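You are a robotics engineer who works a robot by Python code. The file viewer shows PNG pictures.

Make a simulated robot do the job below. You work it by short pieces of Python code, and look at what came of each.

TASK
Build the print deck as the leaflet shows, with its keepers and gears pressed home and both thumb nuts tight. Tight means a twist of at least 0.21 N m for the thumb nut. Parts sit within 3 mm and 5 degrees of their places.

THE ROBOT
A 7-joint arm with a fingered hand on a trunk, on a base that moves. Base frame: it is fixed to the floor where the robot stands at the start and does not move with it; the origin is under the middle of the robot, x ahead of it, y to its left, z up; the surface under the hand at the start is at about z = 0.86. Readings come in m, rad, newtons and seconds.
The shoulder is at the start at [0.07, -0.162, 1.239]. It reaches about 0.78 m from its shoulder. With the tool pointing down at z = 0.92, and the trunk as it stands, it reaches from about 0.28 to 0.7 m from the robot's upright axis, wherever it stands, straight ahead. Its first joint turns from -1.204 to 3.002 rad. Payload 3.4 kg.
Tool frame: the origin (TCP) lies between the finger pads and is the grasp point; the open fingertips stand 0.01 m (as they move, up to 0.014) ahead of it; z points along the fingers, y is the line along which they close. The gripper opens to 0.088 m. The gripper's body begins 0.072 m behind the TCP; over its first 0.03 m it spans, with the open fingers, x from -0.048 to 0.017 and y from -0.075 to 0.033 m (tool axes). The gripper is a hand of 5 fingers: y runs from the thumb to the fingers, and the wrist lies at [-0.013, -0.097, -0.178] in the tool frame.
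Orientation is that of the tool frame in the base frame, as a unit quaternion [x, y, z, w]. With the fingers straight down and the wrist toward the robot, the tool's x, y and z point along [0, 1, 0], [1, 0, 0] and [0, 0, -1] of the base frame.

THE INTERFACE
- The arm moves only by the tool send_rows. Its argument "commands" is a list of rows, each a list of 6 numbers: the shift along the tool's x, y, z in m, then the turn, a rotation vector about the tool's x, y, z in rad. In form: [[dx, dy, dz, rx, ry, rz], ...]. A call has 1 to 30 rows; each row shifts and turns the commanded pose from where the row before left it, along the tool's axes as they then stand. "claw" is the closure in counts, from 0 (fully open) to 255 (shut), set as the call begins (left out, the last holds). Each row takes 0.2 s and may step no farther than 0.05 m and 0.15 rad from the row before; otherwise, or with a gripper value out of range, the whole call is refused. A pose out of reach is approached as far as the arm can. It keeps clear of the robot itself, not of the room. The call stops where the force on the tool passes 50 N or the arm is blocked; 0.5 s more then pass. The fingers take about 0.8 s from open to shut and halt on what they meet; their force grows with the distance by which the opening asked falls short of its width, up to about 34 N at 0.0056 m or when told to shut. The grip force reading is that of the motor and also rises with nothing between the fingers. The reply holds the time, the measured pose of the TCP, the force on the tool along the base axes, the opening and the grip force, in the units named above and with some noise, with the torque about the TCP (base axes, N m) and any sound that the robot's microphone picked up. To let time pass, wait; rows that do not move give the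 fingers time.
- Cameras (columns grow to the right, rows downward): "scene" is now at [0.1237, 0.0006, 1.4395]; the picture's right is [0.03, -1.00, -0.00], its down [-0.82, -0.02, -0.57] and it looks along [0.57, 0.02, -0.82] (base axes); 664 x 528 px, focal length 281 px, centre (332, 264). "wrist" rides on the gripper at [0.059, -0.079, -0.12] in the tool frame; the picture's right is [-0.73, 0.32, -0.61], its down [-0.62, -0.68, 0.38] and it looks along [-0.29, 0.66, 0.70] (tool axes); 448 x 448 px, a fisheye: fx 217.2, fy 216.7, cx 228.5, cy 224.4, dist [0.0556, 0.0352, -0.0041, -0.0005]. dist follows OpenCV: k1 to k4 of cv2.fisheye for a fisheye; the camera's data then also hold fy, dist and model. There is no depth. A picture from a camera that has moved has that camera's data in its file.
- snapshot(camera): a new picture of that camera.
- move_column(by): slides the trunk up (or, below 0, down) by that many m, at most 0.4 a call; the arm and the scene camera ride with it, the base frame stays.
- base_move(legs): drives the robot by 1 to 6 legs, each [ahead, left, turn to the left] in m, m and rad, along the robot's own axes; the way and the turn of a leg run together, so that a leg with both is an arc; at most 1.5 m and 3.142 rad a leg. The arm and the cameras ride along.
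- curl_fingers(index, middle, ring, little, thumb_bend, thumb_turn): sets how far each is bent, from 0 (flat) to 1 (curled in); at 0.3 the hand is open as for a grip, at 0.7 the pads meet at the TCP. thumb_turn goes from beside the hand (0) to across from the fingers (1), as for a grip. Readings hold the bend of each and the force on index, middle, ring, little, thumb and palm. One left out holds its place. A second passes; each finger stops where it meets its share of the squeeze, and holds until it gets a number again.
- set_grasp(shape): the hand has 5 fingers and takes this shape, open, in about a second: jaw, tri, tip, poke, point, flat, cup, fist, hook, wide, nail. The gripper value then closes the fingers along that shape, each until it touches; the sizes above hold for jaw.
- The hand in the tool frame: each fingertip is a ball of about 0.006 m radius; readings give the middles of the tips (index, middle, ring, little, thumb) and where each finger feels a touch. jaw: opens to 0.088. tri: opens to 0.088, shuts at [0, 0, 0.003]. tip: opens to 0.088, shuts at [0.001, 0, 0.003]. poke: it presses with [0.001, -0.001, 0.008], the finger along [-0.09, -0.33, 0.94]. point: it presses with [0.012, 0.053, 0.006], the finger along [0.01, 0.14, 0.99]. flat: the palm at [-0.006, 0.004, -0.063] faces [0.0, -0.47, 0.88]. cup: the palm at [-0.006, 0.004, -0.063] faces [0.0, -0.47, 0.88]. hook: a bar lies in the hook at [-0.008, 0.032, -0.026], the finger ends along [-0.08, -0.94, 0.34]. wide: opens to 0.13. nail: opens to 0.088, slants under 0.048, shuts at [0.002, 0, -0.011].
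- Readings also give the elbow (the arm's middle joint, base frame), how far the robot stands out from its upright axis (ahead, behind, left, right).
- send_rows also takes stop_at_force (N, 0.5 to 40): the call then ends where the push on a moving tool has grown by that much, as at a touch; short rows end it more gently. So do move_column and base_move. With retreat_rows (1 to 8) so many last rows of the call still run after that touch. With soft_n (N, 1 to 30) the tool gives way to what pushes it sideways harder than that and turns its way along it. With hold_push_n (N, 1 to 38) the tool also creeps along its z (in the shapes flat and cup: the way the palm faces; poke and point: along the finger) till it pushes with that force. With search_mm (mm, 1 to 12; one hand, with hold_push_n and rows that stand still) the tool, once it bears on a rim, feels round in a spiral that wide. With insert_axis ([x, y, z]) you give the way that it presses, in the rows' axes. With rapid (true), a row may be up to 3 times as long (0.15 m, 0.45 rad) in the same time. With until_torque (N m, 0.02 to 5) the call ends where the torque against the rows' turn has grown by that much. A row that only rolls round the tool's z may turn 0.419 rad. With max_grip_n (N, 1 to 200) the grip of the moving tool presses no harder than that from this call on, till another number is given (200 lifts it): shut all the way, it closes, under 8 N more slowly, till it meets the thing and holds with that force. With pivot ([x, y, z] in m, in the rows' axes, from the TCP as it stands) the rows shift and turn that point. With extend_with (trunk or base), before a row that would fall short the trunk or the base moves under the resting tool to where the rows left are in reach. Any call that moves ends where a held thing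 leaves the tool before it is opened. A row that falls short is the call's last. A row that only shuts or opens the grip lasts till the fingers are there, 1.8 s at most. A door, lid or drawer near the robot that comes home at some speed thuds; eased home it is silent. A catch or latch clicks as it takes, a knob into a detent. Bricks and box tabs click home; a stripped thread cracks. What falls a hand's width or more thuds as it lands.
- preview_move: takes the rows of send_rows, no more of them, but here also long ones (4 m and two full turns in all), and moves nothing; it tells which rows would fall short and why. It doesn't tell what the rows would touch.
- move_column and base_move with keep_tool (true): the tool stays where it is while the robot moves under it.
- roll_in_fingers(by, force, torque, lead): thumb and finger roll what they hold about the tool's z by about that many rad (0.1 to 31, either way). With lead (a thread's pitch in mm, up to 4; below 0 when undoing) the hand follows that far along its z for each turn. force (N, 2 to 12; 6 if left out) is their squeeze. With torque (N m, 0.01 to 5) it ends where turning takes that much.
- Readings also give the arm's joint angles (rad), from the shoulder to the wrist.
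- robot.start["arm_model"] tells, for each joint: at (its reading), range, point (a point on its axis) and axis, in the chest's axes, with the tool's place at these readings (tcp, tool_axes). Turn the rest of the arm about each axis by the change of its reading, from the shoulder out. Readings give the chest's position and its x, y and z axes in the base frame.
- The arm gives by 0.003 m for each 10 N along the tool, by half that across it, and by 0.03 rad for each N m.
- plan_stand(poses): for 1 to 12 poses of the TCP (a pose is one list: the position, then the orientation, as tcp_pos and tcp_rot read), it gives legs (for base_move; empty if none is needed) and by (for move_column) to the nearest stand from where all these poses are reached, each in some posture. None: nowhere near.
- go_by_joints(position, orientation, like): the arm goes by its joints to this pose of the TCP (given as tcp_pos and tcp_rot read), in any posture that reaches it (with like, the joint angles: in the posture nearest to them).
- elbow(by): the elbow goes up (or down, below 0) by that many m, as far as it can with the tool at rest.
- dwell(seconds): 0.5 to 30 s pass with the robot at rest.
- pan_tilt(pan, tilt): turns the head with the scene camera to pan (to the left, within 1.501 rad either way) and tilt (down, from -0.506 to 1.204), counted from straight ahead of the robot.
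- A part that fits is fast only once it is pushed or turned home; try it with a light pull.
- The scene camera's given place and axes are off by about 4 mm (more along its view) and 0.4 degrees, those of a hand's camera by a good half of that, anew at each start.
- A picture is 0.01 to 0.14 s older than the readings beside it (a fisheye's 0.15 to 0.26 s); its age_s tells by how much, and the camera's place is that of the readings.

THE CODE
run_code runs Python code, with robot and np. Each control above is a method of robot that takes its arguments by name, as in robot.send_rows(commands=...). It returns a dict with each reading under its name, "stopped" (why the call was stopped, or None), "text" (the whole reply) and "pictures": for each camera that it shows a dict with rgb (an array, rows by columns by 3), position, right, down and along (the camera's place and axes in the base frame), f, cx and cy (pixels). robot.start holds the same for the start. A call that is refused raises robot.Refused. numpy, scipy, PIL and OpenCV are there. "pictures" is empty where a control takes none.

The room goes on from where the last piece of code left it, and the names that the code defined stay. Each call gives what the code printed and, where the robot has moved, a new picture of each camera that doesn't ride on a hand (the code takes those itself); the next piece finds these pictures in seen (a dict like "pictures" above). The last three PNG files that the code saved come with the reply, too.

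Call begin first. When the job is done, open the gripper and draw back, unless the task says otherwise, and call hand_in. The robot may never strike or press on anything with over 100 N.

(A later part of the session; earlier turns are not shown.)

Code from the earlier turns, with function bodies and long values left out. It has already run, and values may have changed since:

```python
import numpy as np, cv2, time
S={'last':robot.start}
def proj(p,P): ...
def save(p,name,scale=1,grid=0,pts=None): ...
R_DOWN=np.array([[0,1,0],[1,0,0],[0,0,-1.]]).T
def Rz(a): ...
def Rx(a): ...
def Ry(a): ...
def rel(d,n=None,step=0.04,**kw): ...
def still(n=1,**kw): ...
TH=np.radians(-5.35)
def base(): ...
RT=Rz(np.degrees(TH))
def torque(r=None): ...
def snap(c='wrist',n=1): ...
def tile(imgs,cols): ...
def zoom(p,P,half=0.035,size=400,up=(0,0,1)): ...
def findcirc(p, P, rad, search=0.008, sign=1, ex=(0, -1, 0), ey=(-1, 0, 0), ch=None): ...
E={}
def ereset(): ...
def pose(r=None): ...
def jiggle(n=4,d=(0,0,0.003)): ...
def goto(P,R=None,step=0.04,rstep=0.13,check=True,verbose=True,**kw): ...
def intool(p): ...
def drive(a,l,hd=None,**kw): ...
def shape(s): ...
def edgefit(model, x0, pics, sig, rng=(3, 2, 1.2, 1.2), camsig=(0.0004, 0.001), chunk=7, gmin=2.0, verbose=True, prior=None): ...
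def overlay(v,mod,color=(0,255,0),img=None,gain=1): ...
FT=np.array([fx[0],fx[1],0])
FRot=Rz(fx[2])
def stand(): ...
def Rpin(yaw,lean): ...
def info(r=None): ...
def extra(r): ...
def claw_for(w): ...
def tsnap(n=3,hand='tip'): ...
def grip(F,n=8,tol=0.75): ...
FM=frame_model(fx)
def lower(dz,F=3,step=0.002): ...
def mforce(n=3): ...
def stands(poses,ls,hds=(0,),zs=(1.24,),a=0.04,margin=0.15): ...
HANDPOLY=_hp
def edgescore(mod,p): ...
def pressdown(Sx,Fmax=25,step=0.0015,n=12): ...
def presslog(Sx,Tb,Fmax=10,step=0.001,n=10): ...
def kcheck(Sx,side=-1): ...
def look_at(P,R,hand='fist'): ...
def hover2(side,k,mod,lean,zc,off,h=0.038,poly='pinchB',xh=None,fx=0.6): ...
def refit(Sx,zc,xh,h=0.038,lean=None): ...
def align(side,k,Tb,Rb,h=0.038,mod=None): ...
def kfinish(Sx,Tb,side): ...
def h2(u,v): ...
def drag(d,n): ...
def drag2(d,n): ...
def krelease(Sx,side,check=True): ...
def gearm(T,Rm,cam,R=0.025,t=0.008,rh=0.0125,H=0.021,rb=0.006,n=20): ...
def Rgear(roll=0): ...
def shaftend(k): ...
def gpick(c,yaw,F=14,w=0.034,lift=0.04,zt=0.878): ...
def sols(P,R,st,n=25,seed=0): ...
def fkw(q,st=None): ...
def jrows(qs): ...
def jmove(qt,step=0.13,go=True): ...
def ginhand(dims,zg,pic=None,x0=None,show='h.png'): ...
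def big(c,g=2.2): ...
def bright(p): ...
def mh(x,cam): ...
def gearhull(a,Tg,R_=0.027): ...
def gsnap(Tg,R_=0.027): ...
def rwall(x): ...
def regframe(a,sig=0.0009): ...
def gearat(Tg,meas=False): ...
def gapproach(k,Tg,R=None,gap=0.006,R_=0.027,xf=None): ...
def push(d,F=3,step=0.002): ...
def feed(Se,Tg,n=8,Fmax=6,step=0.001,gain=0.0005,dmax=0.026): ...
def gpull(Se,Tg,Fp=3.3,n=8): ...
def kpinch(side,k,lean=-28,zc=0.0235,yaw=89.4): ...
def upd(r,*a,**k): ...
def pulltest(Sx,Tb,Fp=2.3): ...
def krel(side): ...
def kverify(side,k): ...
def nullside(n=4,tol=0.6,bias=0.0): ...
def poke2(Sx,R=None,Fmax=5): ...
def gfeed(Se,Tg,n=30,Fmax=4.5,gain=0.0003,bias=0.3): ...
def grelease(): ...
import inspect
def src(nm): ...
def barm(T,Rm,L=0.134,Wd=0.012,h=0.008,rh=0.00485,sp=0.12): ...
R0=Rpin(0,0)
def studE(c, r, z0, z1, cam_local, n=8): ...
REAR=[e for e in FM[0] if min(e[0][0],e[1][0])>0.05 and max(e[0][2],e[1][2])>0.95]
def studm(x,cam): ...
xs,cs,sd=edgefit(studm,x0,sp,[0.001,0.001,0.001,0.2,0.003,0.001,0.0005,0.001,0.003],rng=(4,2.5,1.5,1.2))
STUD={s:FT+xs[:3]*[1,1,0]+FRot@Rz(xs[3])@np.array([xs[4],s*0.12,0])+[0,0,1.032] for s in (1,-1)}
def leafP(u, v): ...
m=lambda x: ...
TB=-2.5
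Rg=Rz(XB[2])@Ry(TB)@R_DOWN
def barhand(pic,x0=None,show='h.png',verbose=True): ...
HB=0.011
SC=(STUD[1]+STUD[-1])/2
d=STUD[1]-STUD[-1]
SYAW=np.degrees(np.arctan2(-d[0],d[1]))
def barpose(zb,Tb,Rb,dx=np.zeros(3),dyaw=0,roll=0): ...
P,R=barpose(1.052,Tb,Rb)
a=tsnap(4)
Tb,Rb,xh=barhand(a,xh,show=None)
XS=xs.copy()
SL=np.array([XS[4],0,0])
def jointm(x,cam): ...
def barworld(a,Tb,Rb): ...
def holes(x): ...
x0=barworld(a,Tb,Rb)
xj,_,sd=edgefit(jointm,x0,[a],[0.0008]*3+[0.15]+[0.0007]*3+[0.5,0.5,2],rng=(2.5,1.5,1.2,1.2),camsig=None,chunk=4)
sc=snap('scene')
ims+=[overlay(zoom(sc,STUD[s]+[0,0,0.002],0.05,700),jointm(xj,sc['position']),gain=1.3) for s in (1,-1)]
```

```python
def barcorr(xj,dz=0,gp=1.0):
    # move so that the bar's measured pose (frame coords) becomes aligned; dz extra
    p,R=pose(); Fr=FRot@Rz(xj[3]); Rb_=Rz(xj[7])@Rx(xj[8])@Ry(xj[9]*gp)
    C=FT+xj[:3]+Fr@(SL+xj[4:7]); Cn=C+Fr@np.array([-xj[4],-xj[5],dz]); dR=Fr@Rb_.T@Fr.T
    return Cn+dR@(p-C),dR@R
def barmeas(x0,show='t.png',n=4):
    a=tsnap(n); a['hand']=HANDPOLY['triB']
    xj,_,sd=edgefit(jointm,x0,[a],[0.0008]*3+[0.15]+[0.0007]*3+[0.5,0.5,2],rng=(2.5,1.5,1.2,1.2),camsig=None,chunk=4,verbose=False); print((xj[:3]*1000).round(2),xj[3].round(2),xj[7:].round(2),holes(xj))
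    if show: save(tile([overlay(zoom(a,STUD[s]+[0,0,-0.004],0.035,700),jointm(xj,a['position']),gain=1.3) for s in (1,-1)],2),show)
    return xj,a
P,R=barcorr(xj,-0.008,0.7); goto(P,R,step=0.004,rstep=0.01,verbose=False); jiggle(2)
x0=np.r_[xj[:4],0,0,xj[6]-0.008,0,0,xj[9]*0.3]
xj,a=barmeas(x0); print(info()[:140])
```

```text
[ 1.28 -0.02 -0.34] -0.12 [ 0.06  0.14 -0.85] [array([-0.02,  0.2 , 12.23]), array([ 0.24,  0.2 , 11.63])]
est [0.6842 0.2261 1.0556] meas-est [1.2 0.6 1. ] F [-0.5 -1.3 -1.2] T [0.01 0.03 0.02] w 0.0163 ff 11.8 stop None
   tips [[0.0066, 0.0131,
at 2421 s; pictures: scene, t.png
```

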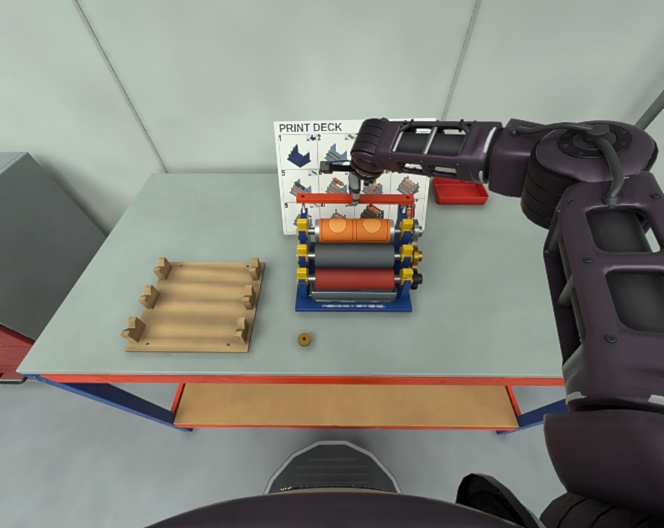

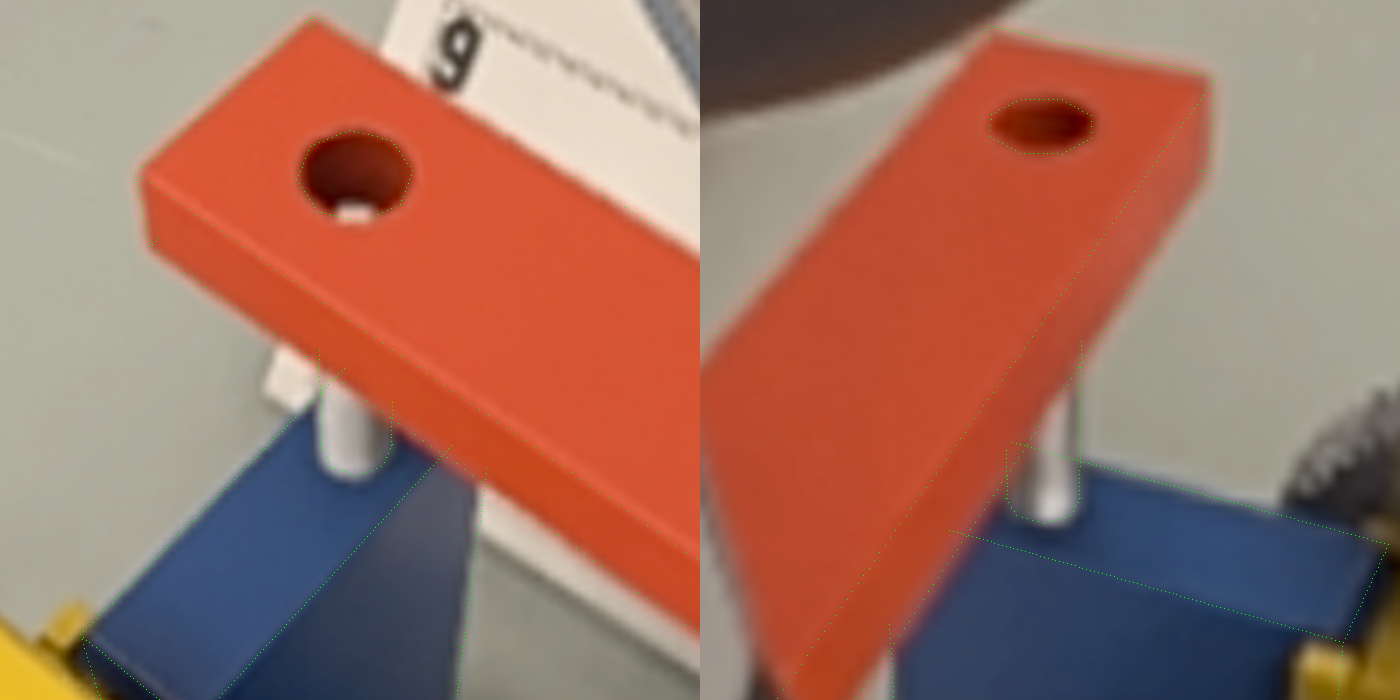

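```python
z0=pose()[0][2]
r=lower(0.018,1.5,step=0.0015); dz=pose()[0][2]-z0; print(info(r)[:130],extra(r)[:300],dz); print(mforce(4),torque())
x0=xj.copy(); x0[6]+=dz
xj,a=barmeas(x0)
```

```text
est [0.6842 0.2261 1.0376] meas-est [ 0.2  0.1 -0.2] F [-1.2 -0.2 -1.1] T [0.01 0.   0.03] w 0.0165 ff 12.0 stop None
   tips [[0.  -0.018017960323936322
[-0.1403 -0.0031 -1.11  ] [ 0.0227 -0.028   0.03  ]
[1.28 0.09 1.14] -0.14 [-0.47  0.19  0.5 ] [array([ 1.64, -0.25, -6.83]), array([-0.34, -0.25, -7.63])]
at 2425 s; pictures: scene, t.png
```

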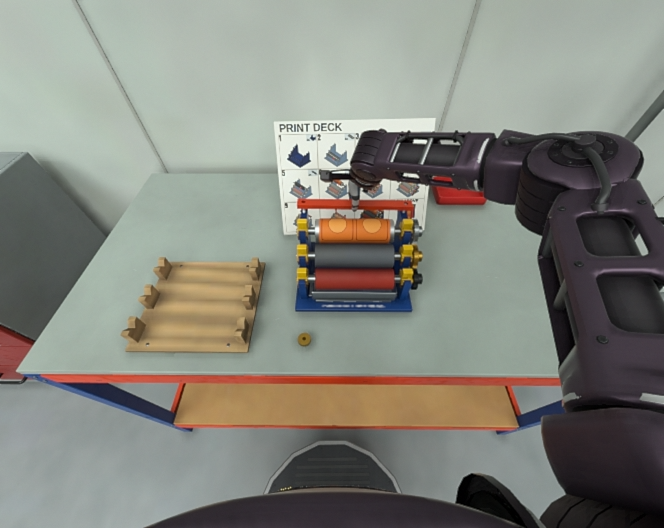

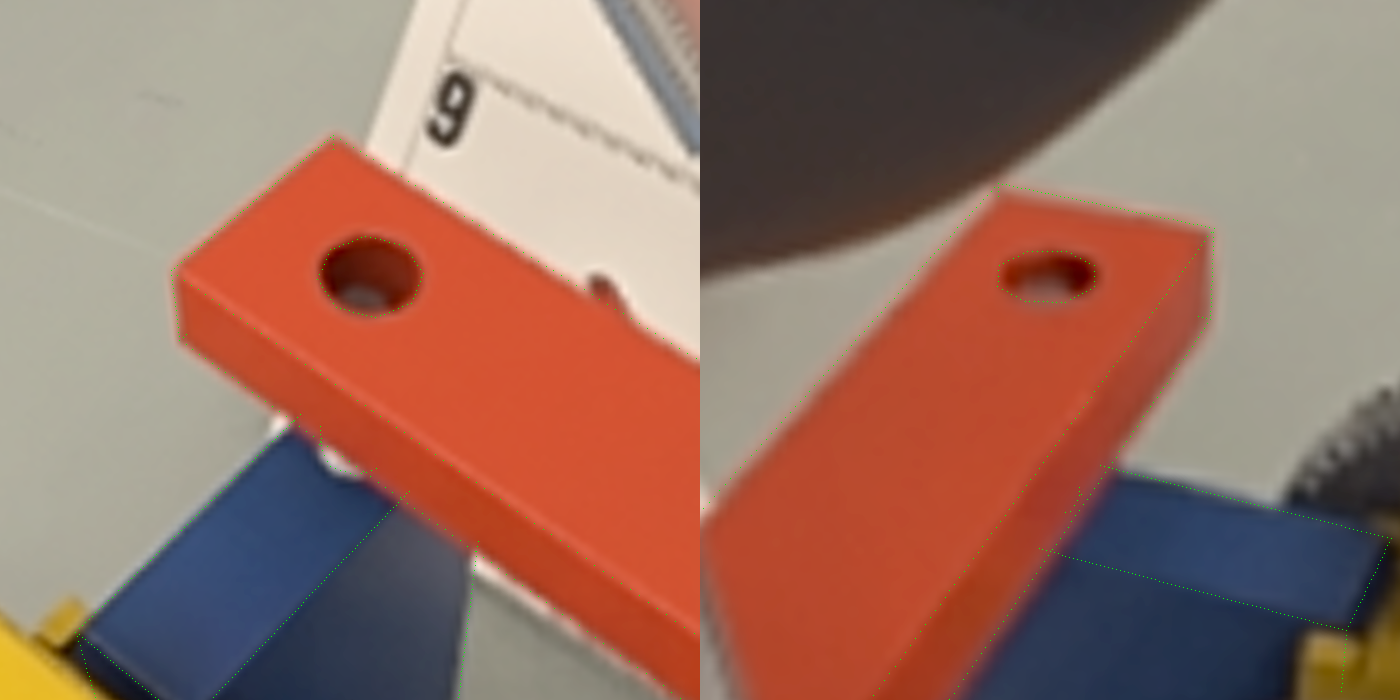

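```python
z0=pose()[0][2]
r=lower(0.008,1.5,step=0.0015); dz=pose()[0][2]-z0; print(info(r)[:130],extra(r)[:300],dz); print(mforce(4),torque())
x0=xj.copy(); x0[6]+=dz
xj,a=barmeas(x0); save(a,'u.png',scale=2)
```

```text
est [0.6842 0.2262 1.0297] meas-est [0.3 1.3 1. ] F [ 0.3  0.3 -0.1] T [ 0.01 -0.01  0.02] w 0.0165 ff 12.5 stop None
   tips [[0.  -0.007927837846332997
[ 0.0417 -0.0162 -0.74  ] [-0.0109  0.009   0.    ]
[ 1.62 -0.7   1.25] -0.13 [ 0.04 -0.07  1.06] [array([  0.19,  -0.08, -15.56]), array([  0.36,  -0.08, -15.27])]
at 2427 s; pictures: scene, t.png, u.png
```

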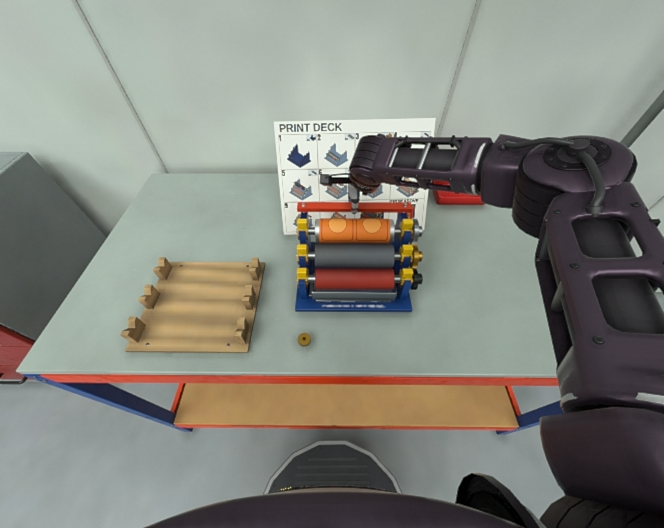

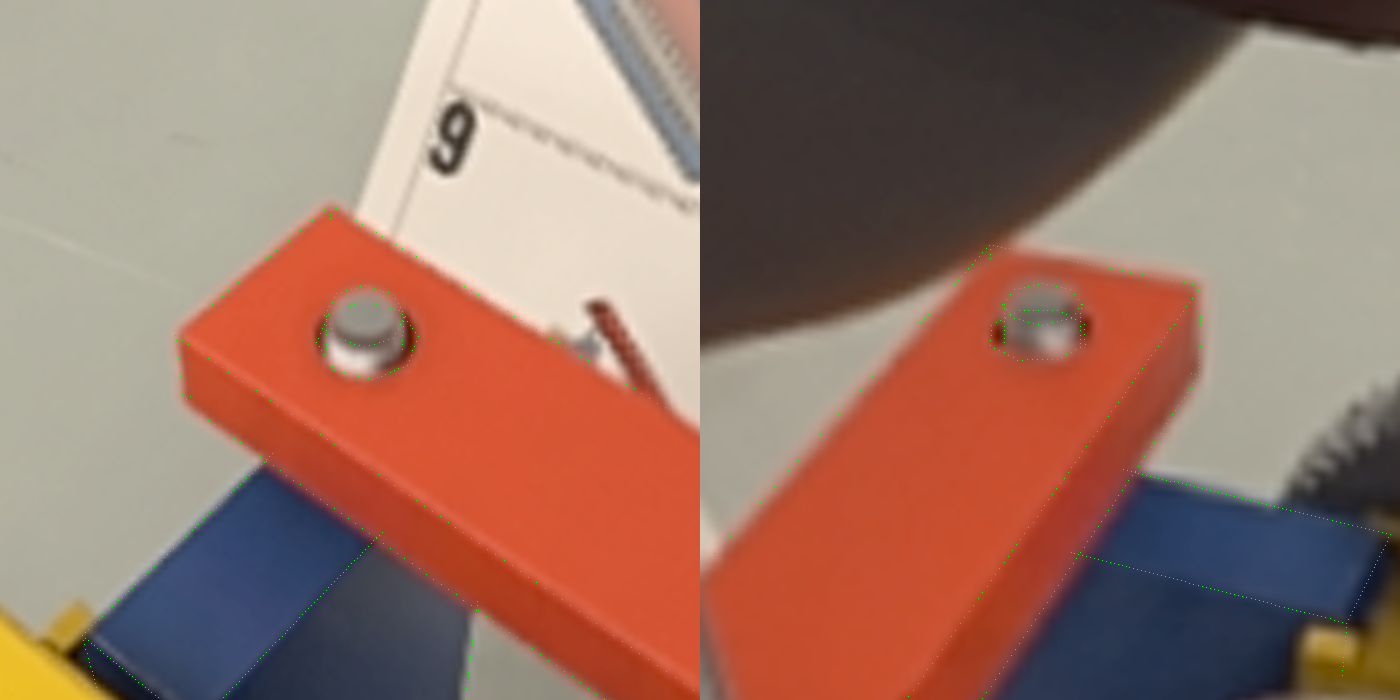

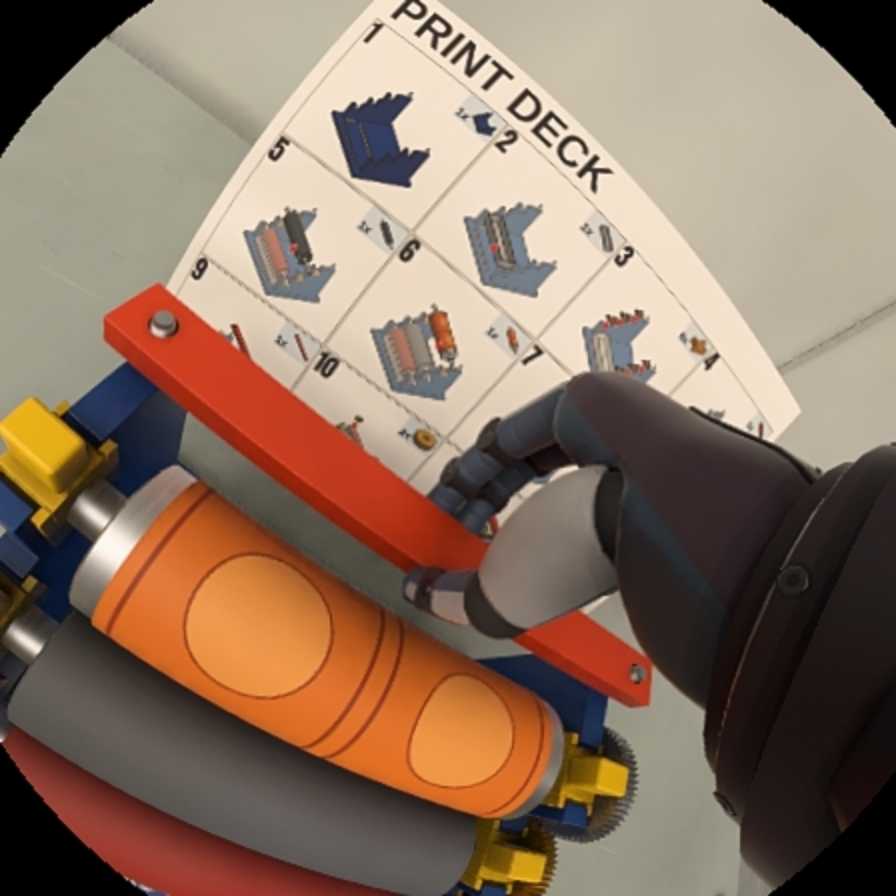

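```python
z0=pose()[0][2]
r=lower(0.012,2.2,step=0.0015); dz=pose()[0][2]-z0; print(info(r)[:130],extra(r)[:300],dz); print(mforce(4),torque())
r=still(5,claw=claw_for(0.027)); E['F0']=np.zeros(3); print(info(r),extra(r))
x0=xj.copy(); x0[6]+=dz
xj,a=barmeas(x0)
```

```text
est [0.6842 0.2262 1.0218] meas-est [0.4 0.4 0. ] F [-0.3  0.6  0.9] T [ 0.01  0.   -0.01] w 0.0165 ff 12.3 stop stopped in row 8: stopped in row 8: the force on the tool changed by as much as was asked; the commanded pose now lies on the row's line, as far along as the tool got -0.007902627671045215
[-0.0361 -0.0436  0.27  ] [ 0.0208 -0.0081  0.02  ]
est [0.6842 0.2262 1.0218] meas-est [0.3 0.5 0. ] F [ 0.4 -0.9  1.2] T [ 0.    0.   -0.02] w 0.0262 ff 0.0 stop None
   tips [[0.0067, 0.02, 0.0025], [-0.0073, 0.0194, 0.0031], [0.0001, -0.0208, 0.0037]]
   ff [0.0, 0.0, 0.1, 0.0, 0.0, 0.0] touch None mean force: [0.14, -0.04, 0.0]
[ 1.55 -0.51  1.39] -0.06 [-0.04 -0.21 -0.13] [array([  0.09,  -0.34, -24.02]), array([ -0.07,  -0.34, -23.14])]
at 2432 s; pictures: scene, t.png
```

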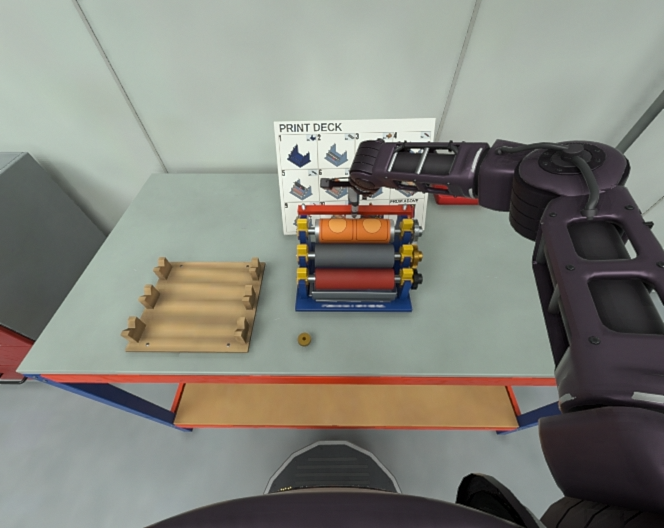

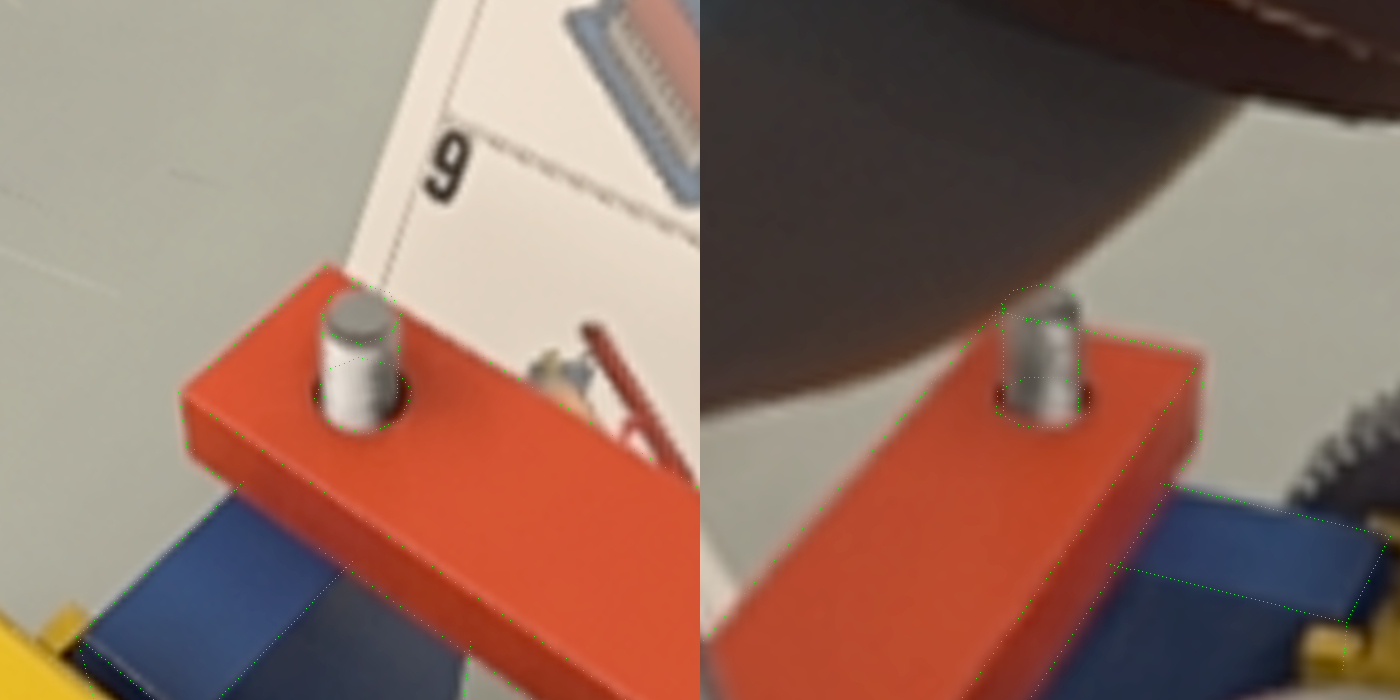

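```python
r=rel([0,0,0.025],n=8,stop_at_force=2.5); print(info(r)[:130])
goto([0.68,0.226,1.09],R0,verbose=False); shape('tip'); still(5,claw=claw_for(0.044))
goto([0.50,0.33,1.08],R0,verbose=False)
goto([0.44,0.33,0.98],R0,verbose=False); ereset()
N1=np.array([0.415,0.347,0.866])
np1=[]
for P in ([0.445,0.29,0.915],[0.425,0.35,0.905],[0.40,0.29,0.89]):
    goto([P[0],P[1],max(P[2],0.93)],R0,verbose=False)
    goto(P,R0,verbose=False); jiggle(3); np1.append(tsnap(4))
goto([0.415,0.33,0.93],R0,verbose=False)
save(tile([zoom(p,N1,0.03,550)['rgb'] for p in np1],3),'t.png'); print(info())
```

```text
est [0.684  0.2266 1.0469] meas-est [-0.5  1.5  0.2] F [ 0.8 -0.4  0.9] T [-0.03 -0.04 -0.02] w 0.0262 ff 0.0 stop None
   tips [[
est [0.415  0.33   0.9299] meas-est [-0.6 -0.5 -0.7] F [0.9 0.3 0.6] T [0.01 0.03 0.  ] w 0.0435 ff 0.2 stop None
   tips [[-0.0006, 0.0287, 0.0033], [-0.0073, -0.0041, -0.0397], [0.0002, -0.0288, 0.0027]]
   ff [0.0, 0.1, 0.0, 0.0, 0.0, 0.1] touch None
at 2451 s; pictures: scene, t.png
```

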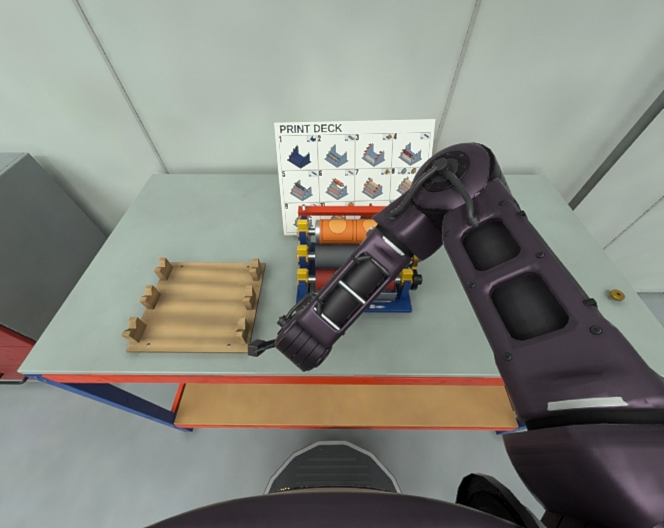

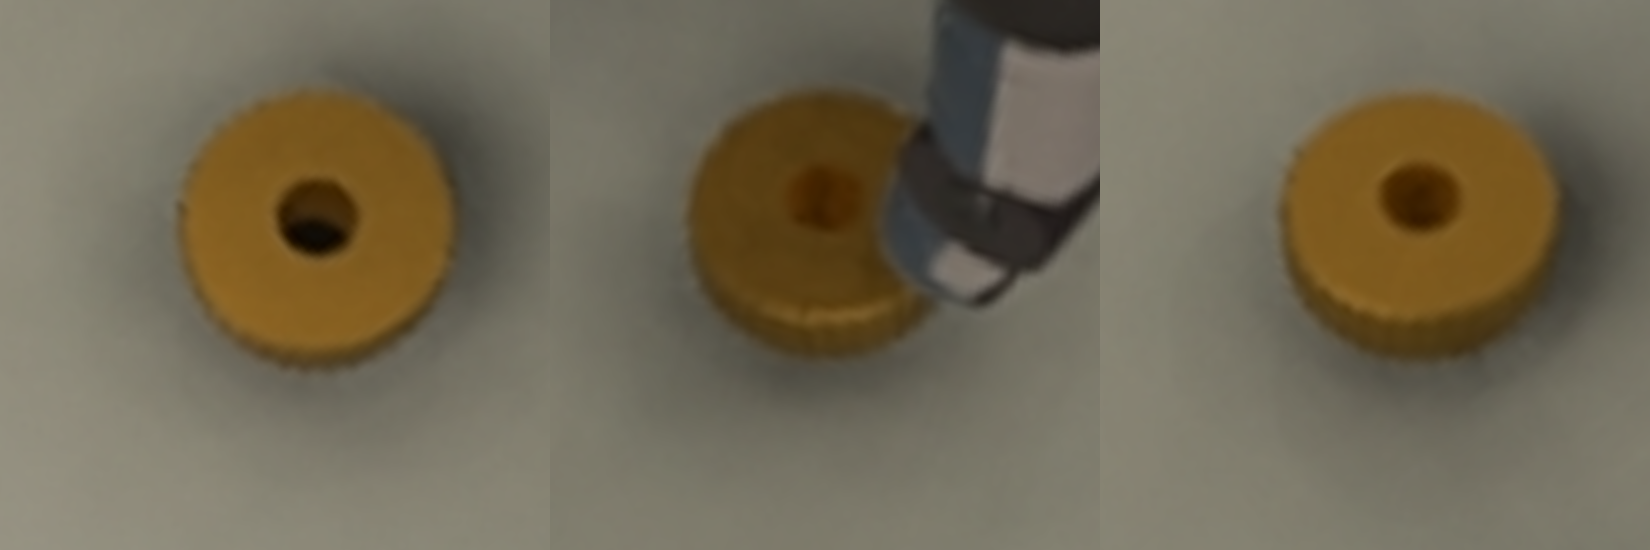

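```python
def nutE(Rn,z0,z1,rh,cl,n=16):
    Ed=[]; o=cl; d=np.hypot(o[0],o[1]); a0=np.arctan2(o[1],o[0]); rr=Rn*2/(1+np.cos(np.pi/n))
    al=np.arccos(min(1,Rn/d))
    for s in (1,-1):
        a_=a0+s*al; Ed.append(((Rn*np.cos(a_),Rn*np.sin(a_),z0),(Rn*np.cos(a_),Rn*np.sin(a_),z1)))
    an=a0+np.linspace(0,2*np.pi,n+1); pts=np.stack([rr*np.cos(an),rr*np.sin(an),np.full(n+1,z1)],1); Ed+=list(zip(pts[:-1],pts[1:]))
    an=a0+np.linspace(-al,al,n//2+1); pts=np.stack([rr*np.cos(an),rr*np.sin(an),np.full(n//2+1,z0)],1); Ed+=list(zip(pts[:-1],pts[1:]))
    r2=rh*2/(1+np.cos(np.pi/8)); an=np.linspace(0,2*np.pi,9); pts=np.stack([r2*np.cos(an),r2*np.sin(an),np.full(9,z1)],1); Ed+=list(zip(pts[:-1],pts[1:]))
    return Ed
def nutm(x,cam):
    T=np.array([x[0],x[1],0.86]); return nutE(x[2],x[3],x[4],x[5],cam-T),[],T,np.eye(3)
nutm.percam=True
hs=[findcirc(p,np.array([0.417,0.344,0.873]),0.0042,search=0.008)[0] for p in np1]; print(np.round(hs,4))
c0=np.mean(hs,0)
xn,cs,sd=edgefit(nutm,np.array([c0[0],c0[1],0.0147,0.003,0.013,0.0042]),np1,[0.002,0.002,0.001,0.003,0.003,0.0005],rng=(4,2.5,1.5,1.2),chunk=4); print(xn.round(5),sd.round(5))
save(tile([overlay(zoom(p,[xn[0],xn[1],0.866],0.025,550),nutm(xn,p['position']),gain=1.5) for p in np1],3),'t.png')
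```

```text
[[0.4192 0.3424 0.873 ]
 [0.419  0.3433 0.873 ]
 [0.4203 0.3421 0.873 ]]
edgefit n 85 rms 0.6
[0.4195 0.3425 0.0146 0.0035 0.0125 0.0042] [0.0005 0.0003 0.0001 0.001  0.001  0.0001]
at 2451 s; pictures: t.png
```

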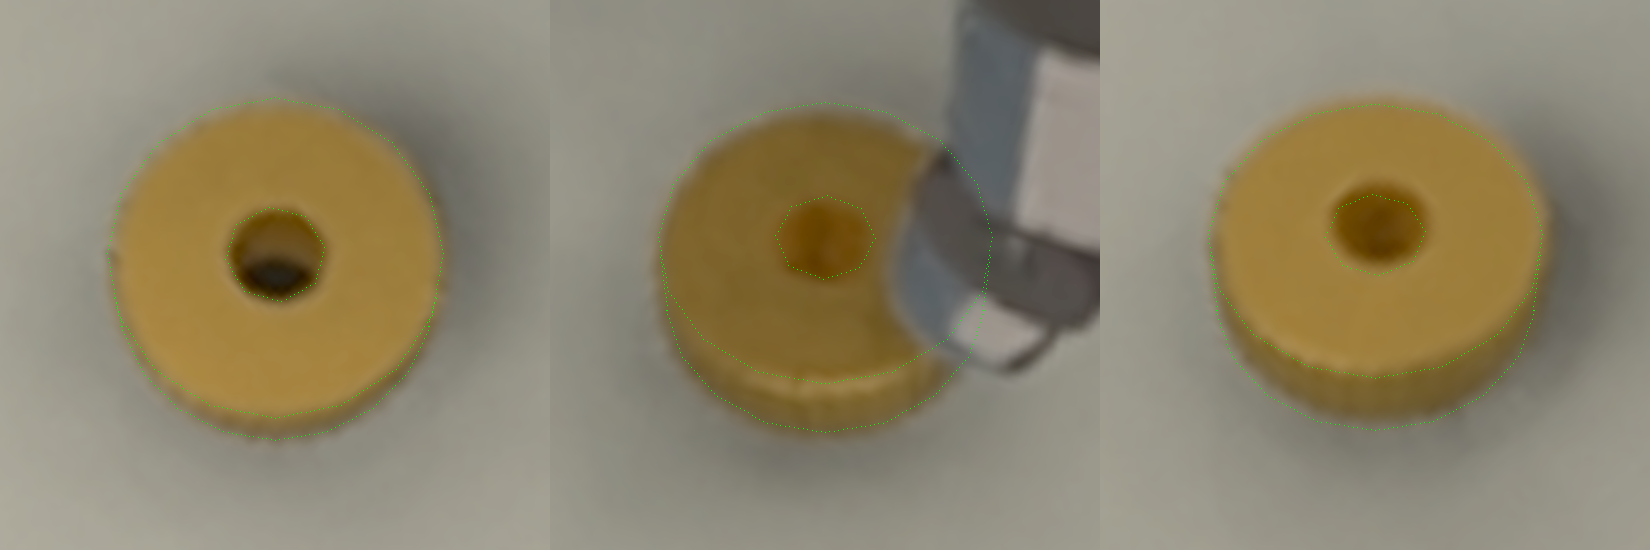

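```python
def nutpick(c,yaw,F=8,up=0.0025,w=0.042):
    Rg=Rpin(yaw,0); P=np.array([c[0],c[1],0.870])+Rg@[0.0002,0.0002,0]
    still(3,claw=claw_for(w),max_grip_n=F); goto(P+[0,0,0.024],Rg,verbose=False); jiggle(4); goto(P+[0,0,0.024],Rg,verbose=False)
    a=tsnap(4); xx,_,sd=edgefit(lambda x,cam=None:nutm(np.r_[x,0.0147,0.004,0.013,0.0042],a['position']),np.array(c[:2]),[a],[0.001,0.001],rng=(2.5,1.5,1.2),camsig=None,chunk=4,verbose=False); print('seen at',xx.round(4),'assumed',np.round(c[:2],4))
    P[:2]+=0.5*(xx-c[:2]); goto(P+[0,0,0.02],Rg,verbose=False)
    E['F0']=np.zeros(3)
    r=lower(0.024,1.6,step=0.002); z=pose()[0][2]; print(info(r)[:110],z)
    assert z<0.874
    rel([0,0,up],meas=False)
    r=grip(F); print(info(r),extra(r)); zg=pose()[0][2]; a0=tsnap(4)
    r=rel([0,0,0.02],n=6,meas=False); f=mforce(6); print(f.round(2),info(),extra(S['last'])); E['F0']=f
    return zg,a0
zg,a0=nutpick(xn[:2],0)
a=tsnap(4); save(tile([zoom(intool(p),[0,0,0.003],0.03,700,up=(0,0,-1))['rgb'] for p in (a0,a)],2),'t.png'); print(zg)
```

```text
seen at [0.4205 0.3413] assumed [0.4195 0.3425]
est [0.4202 0.342  0.8708] meas-est [ 0.9 -0.7  0. ] F [-0.5 -0.   0.3] T [ 0.03 -0.04  0.02] w 0.042 ff 0.0 s 0.8708
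est [0.4202 0.3419 0.8732] meas-est [ 0.1 -0.4 -0.5] F [ 0.2 -0.1 -0.1] T [ 0.03  0.01 -0.01] w 0.0248 ff 8.2 stop None
   tips [[0.0002, 0.0168, 0.0028], [-0.0066, -0.0029, -0.0477], [-0.0002, -0.0202, 0.0022]]
   ff [7.1, 0.0, 0.0, 0.0, 7.2, 0.0] touch [[-0.0003, 0.0142, 0.0035], None, None, None, [-0.0011, -0.0159, 0.0014]] mean force: [-0.03, -0.09, 0.12]
[-0.19 -0.06 -0.54] est [0.4204 0.3421 0.893 ] meas-est [ 0.9  0.7 -1. ] F [-0.2  0.1  0.1] T [0.02 0.01 0.02] w 0.0247 ff 7.8 stop None
   tips [[0.0002, 0.0168, 0.0028], [-0.0072, -0.0028, -0.049], [-0.0002, -0.0202, 0.0022]]
   ff [7.1, 0.0, 0.0, 0.0, 7.0, 0.0] touch [[-0.0005, 0.0146, 0.0022], None, None, None, [-0.0008, -0.0156, 0.0024]] mean force: [-0.19, -0.04, -0.54]
0.8731671260476491
at 2464 s; pictures: scene, t.png
```

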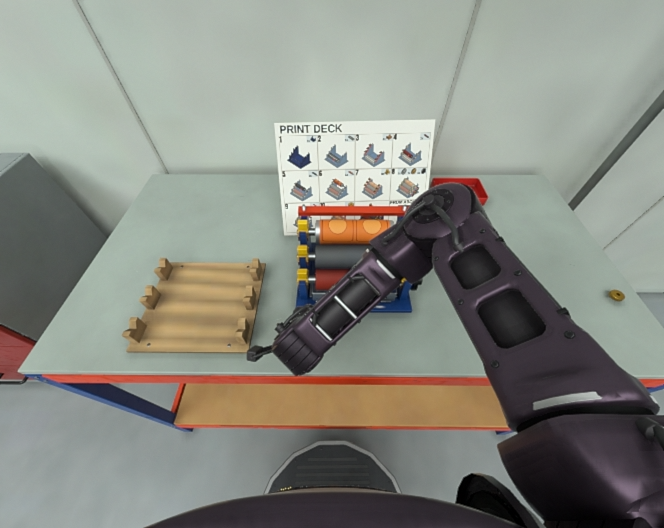

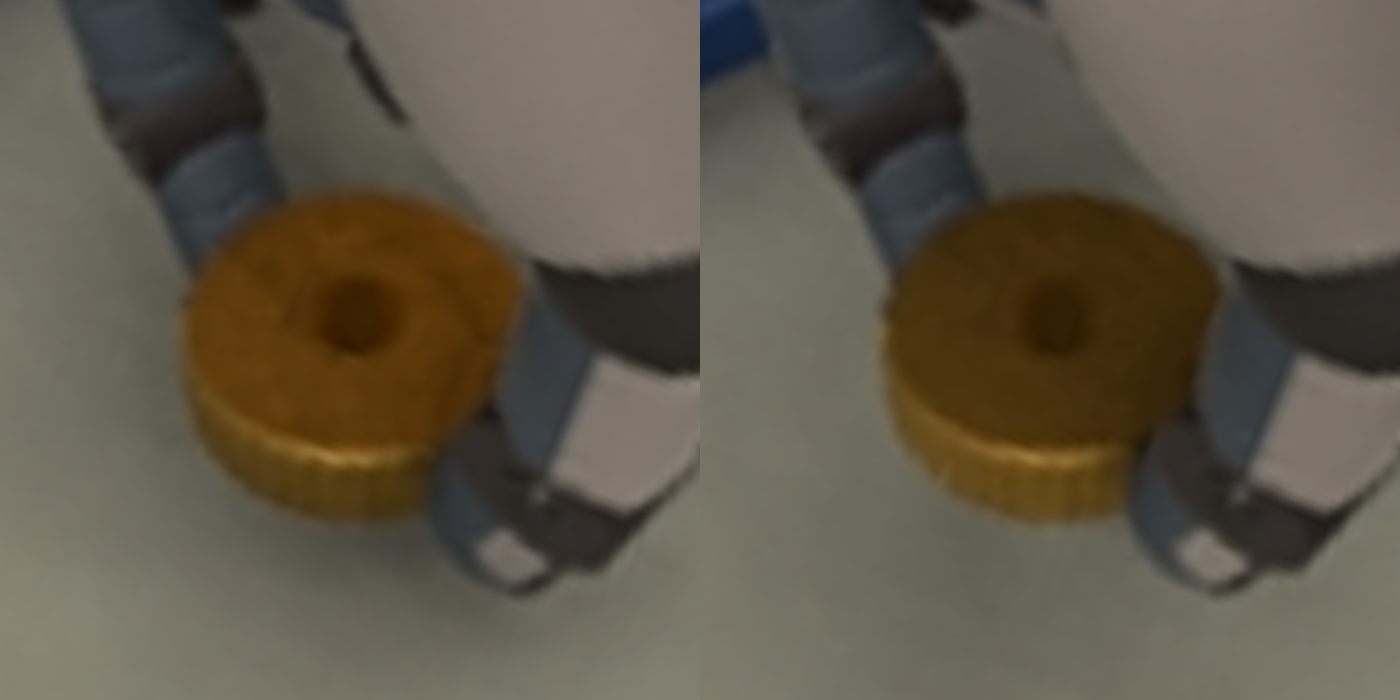

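```python
def pixpoly(c,pts_zoom,P,half,size):
    v=zoom(c,P,half,size,up=(0,0,-1)); out=[]
    for u,w in pts_zoom:
        d=np.array(v['along'])+np.array(v['right'])*(u-v['cx'])/v['f']+np.array(v['down'])*(w-v['cy'])/v['f']
        out.append(np.array(v['position'])+0.15*d)
    return proj(c,np.array(out))
c=intool(a)
HANDPOLY['tipN']=pixpoly(c,[(425,470),(445,425),(485,400),(500,330),(515,270),(470,215),(700,100),(700,600),(520,610),(440,550)],[0,0,0.003],0.03,700)
def nuthand(pic,x0=None,show='h.png',verbose=True,zs=0.0005):
    c=intool(pic); c['hand']=HANDPOLY['tipN']; A=R_DOWN.T
    def m(x,cam=None):
        T=A@x[:3]; Rm=A@Rx(x[3])@Ry(x[4]); return nutE(0.0148,-0.0095,0,0.0042,Rm.T@(c['position']-T)),[],T,Rm
    pr=np.array([-0.0007,0,0.0003,0,0]); x0=pr if x0 is None else x0; best=None
    for dq in (0,-6,6):
        x,_,sd=edgefit(m,x0+[0,0,0,dq,0],[c],[0.0005,0.002,zs,8,2],rng=(3,2,1.2,1.2),camsig=None,prior=pr,verbose=False,chunk=4); sc=edgescore(m(x),c)
        if best is None or sc>best[0]: best=(sc,x,sd)
    x=best[1]
    if verbose: print('nut top in hand',(x[:3]*1000).round(2),x[3:].round(2),'sd',(best[2][:3]*1000).round(2),best[2][3:].round(2),'score',round(best[0]))
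    if show: save(overlay(zoom(c,[0,0,0.003],0.025,700,up=(0,0,-1)),m(x),gain=1.5),show)
    _,_,T,Rm=m(x); return T,Rm,x
Tn,Rn,xnh=nuthand(a0,show=None); Tn,Rn,xnh=nuthand(a)
print(S['last']['joint angles'],S['last']["joints allow a turn about the tool's z of"],S['last']['chest position'])
```

```text
nut top in hand [ 0.17 -1.2   0.75] [3.47 1.78] sd [0.29 0.19 0.4 ] [1.03 1.09] score 668
nut top in hand [ 0.03 -1.19  0.74] [3.05 1.43] sd [0.3  0.2  0.41] [1.1  1.09] score 663
(poses, ls, hds=(0,), zs=(1.24,), a=0.04, margin=0.15)
[1.482, 0.023, -2.267, 1.991, 0.604, -1.401, 2.342] [1.047, -6.283] [0.0653, 0.2761, 1.2681]
at 2464 s; pictures: h.png
```

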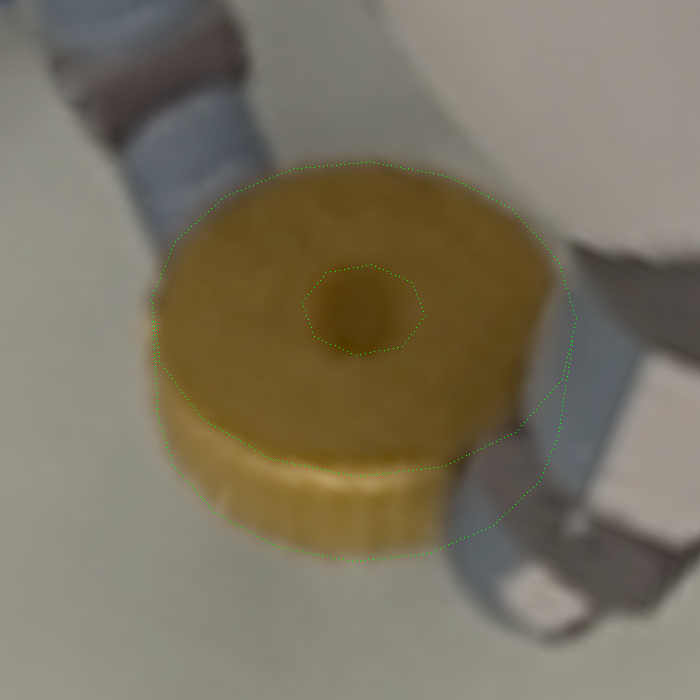

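```python
for s in (1,-1):
    print('stud',s)
    for yaws in ((0,),(20,0,-30),(40,0,-50)):
        poses=[(STUD[s]+[0,0,dz],Rpin(y,0)) for y in yaws for dz in (0.0,0.05)]
        print(yaws); stands(poses,[0.1,0.2,0.28,0.36,0.44,0.52],zs=(1.26,),a=0.05)
print(base())
```

```text
stud 1
(0,)
z 1.26 hd 0 0.10:69 0.20:0 0.28:0 0.36:0 0.44:0 0.52:0
(20, 0, -30)
z 1.26 hd 0 0.10:100 0.20:31 0.28:0 0.36:0 0.44:0 0.52:0
(40, 0, -50)
z 1.26 hd 0 0.10:118 0.20:60 0.28:22 0.36:0 0.44:0 0.52:0
stud -1
(0,)
z 1.26 hd 0 0.10:0 0.20:0 0.28:0 0.36:0 0.44:0 0.52:0
(20, 0, -30)
z 1.26 hd 0 0.10:0 0.20:0 0.28:0 0.36:0 0.44:0 0.52:0
(40, 0, -50)
z 1.26 hd 0 0.10:3 0.20:0 0.28:0 0.36:0 0.44:0 0.52:16
[ 0.0662  0.2799 -0.089 ]
at 2464 s; pictures: none, as the robot has not moved
```

```python
print(S['last']['robot x, y, heading'],S['last']['stands out'],TH,RT)
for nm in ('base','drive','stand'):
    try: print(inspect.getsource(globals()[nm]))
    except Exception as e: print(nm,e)
print(stand()); print(sc['position'], snap('scene')['position'])
print([ (k,type(v)) for k,v in S.items()], [(k) for k in E])
```

```text
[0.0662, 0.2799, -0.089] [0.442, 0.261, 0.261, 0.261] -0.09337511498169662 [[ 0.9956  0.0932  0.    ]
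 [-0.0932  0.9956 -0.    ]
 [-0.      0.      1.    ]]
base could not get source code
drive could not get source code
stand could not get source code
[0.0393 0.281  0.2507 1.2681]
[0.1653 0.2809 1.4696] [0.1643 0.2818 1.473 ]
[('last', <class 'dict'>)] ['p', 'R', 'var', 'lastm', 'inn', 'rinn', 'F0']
at 2464 s; pictures: none, as the robot has not moved
```

```python
goto([0.43,0.34,0.97],R0,step=0.02,verbose=False); goto([0.52,0.30,1.09],R0,step=0.025,verbose=False)
drive(0.045,0.42,TH); print(stand(),info())
goto([0.64,0.36,1.09],R0,step=0.025,verbose=False)
goto([STUD[1][0]+0.001,STUD[1][1]+0.001,1.068],R0,step=0.02,verbose=False); ereset(); jiggle(4); print(info(),S['last']['joint angles'],S['last']["joints allow a turn about the tool's z of"])
a=tsnap(4); Tn,Rn,xnh=nuthand(a,show=None); save(a,'t.png',scale=2)
```

```text
drive None a,l,hd 0.0449 0.418 -5.1 est [0.5256 0.4353 1.0895] meas-est [0. 0. 0.] F [-0.2 -0.7 -1.6] T [-0.    0.01 -0.02] w 0.0247 ff 7.9 stop None
[0.0433 0.4153 0.2507 1.2598] est [0.5256 0.4353 1.0895] meas-est [0. 0. 0.] F [-0.2 -0.7 -1.6] T [-0.    0.01 -0.02] w 0.0247 ff 7.9 stop None
   tips [[0.0002, 0.0168, 0.0028], [-0.0072, -0.0028, -0.049], [-0.0002, -0.0202, 0.0022]]
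   ff [7.1, 0.1, 0.1, 0.0, 7.2, 0.0] touch [[0.0004, 0.0137, 0.0034], None, None, None, [-0.0011, -0.0159, 0.0018]]
est [0.6839 0.3477 1.0679] meas-est [ 1.3 -0.8  0.6] F [ 0.2  0.7 -0.3] T [0.01 0.03 0.04] w 0.0219 ff 8.2 stop None
   tips [[0.0006, 0.0171, 0.0035], [-0.0072, -0.0028, -0.049], [-0.0001, -0.0198, 0.0033]]
   ff [7.3, 0.1, 0.0, 0.1, 7.4, 0.0] touch [[0.0, 0.0145, 0.003], None, None, None, [-0.0014, -0.0159, 0.0032]] [1.869, 0.365, -2.15, 1.363, 1.318, -0.841, 1.197] [1.222, -1.396]
nut top in hand [-0.29 -0.94  0.33] [1.9  2.25] sd [0.29 0.2  0.4 ] [1.03 1.03] score 831
at 2475 s; pictures: scene, t.png
```

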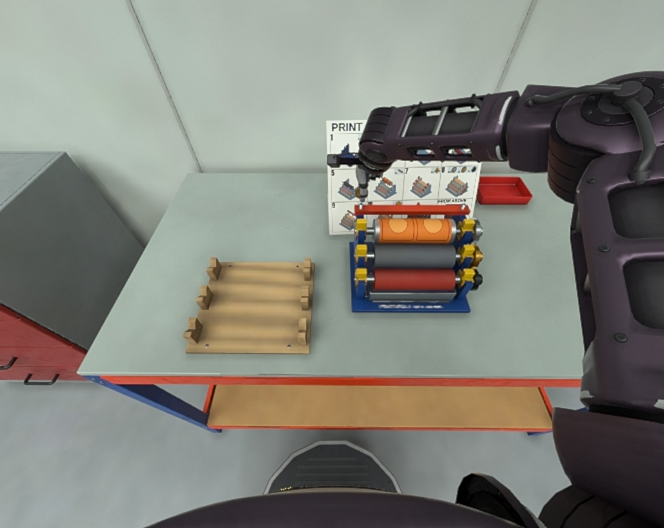

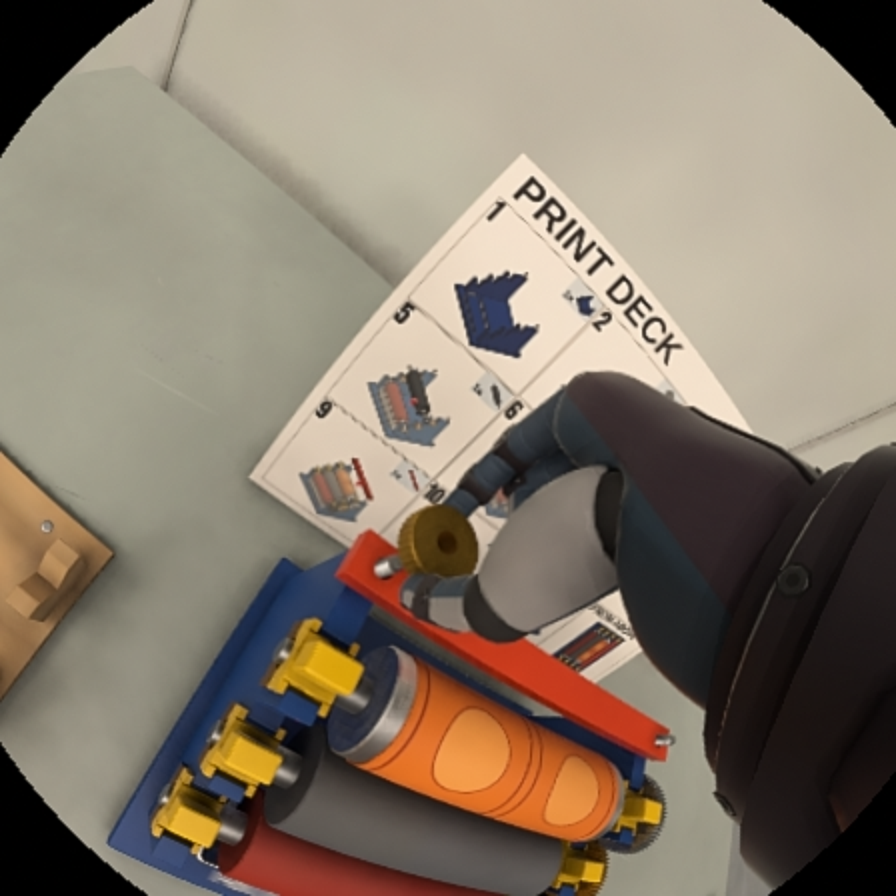

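```python
BARX=np.array([0,-0.0003,1.0083,0,0,0])
def deckm(x,cam):
    Ed,occ,T,Rm=jointm(np.r_[x[:4],x[4],x[5],BARX[2],x[6],0,0],cam); cl=Rm.T@(cam-T)
    for s in (1,-1): Ed+=studE((XS[4],s*0.12),0.0039,1.0193,1.0315,cl)
    return Ed,occ,T,Rm
deckm.percam=True
def nutcheck(s,xd,xnh,name='t.png',tilt0=True):
    a=tsnap(4); Tn,Rn,xnh=nuthand(a,xnh,show=None); p,R=a['tcp']
    C=p+R@Tn; Rw=R@Rn
    hull=cv2.convexHull(proj(a,np.array([C+Rw@[0.0155*np.cos(t),0.0155*np.sin(t),z] for t in np.linspace(0,6.28,16) for z in (0,-0.0105)])).astype(np.float32))[:,0]
    a['hand']=[HANDPOLY['tip'],HANDPOLY['tipN'],hull]
    xd,_,sd=edgefit(deckm,xd,[a],[0.001,0.001,0.0006,0.15,0.0004,0.0004,0.2],rng=(3,2,1.2,1.2),camsig=None,chunk=4,verbose=False)
    St=FT+xd[:3]+FRot@Rz(xd[3])@np.array([XS[4],s*0.12,1.0315])
    off=C-St; print('deck',(xd[:3]*1000).round(2),xd[3].round(2),(xd[4:6]*1000).round(2),'sd',(sd[:3]*1000).round(2),'stud',St.round(4),'nut top - stud top',(off*1000).round(2),'axis',np.degrees(Rw[:2,2]).round(1))
    if name:
        v=zoom(a,St+[0,0,0.008],0.04,900); img=overlay(v,deckm(xd,a['position']),gain=1.4)
        Ed=nutE(0.0148,-0.0095,0,0.0042,Rw.T@(a['position']-C)); img=overlay(v,(Ed,[],C,Rw),(0,255,255),img)
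        img=overlay(v,([((0,0,0),(0,0,off[2]))],[],St,np.eye(3)),(255,0,255),img); save(img,name)
    return xd,xnh,off,St
xd=np.r_[0.001,0,0.0005,XS[3],0,-0.0003,0]
xd,xnh,off,St=nutcheck(1,xd,xnh)
```

```text
nut top in hand [-0.29 -0.93  0.33] [1.85 2.34] sd [0.29 0.19 0.4 ] [1.02 1.04] score 827
deck [ 2.01  0.5  -0.82] -0.09 [-0.14 -0.87] sd [0.16 0.18 0.21] stud [0.6847 0.3466 1.0307] nut top - stud top [-1.05  0.25 37.53] axis [ 2.4 -1.8]
at 2475 s; pictures: t.png
```

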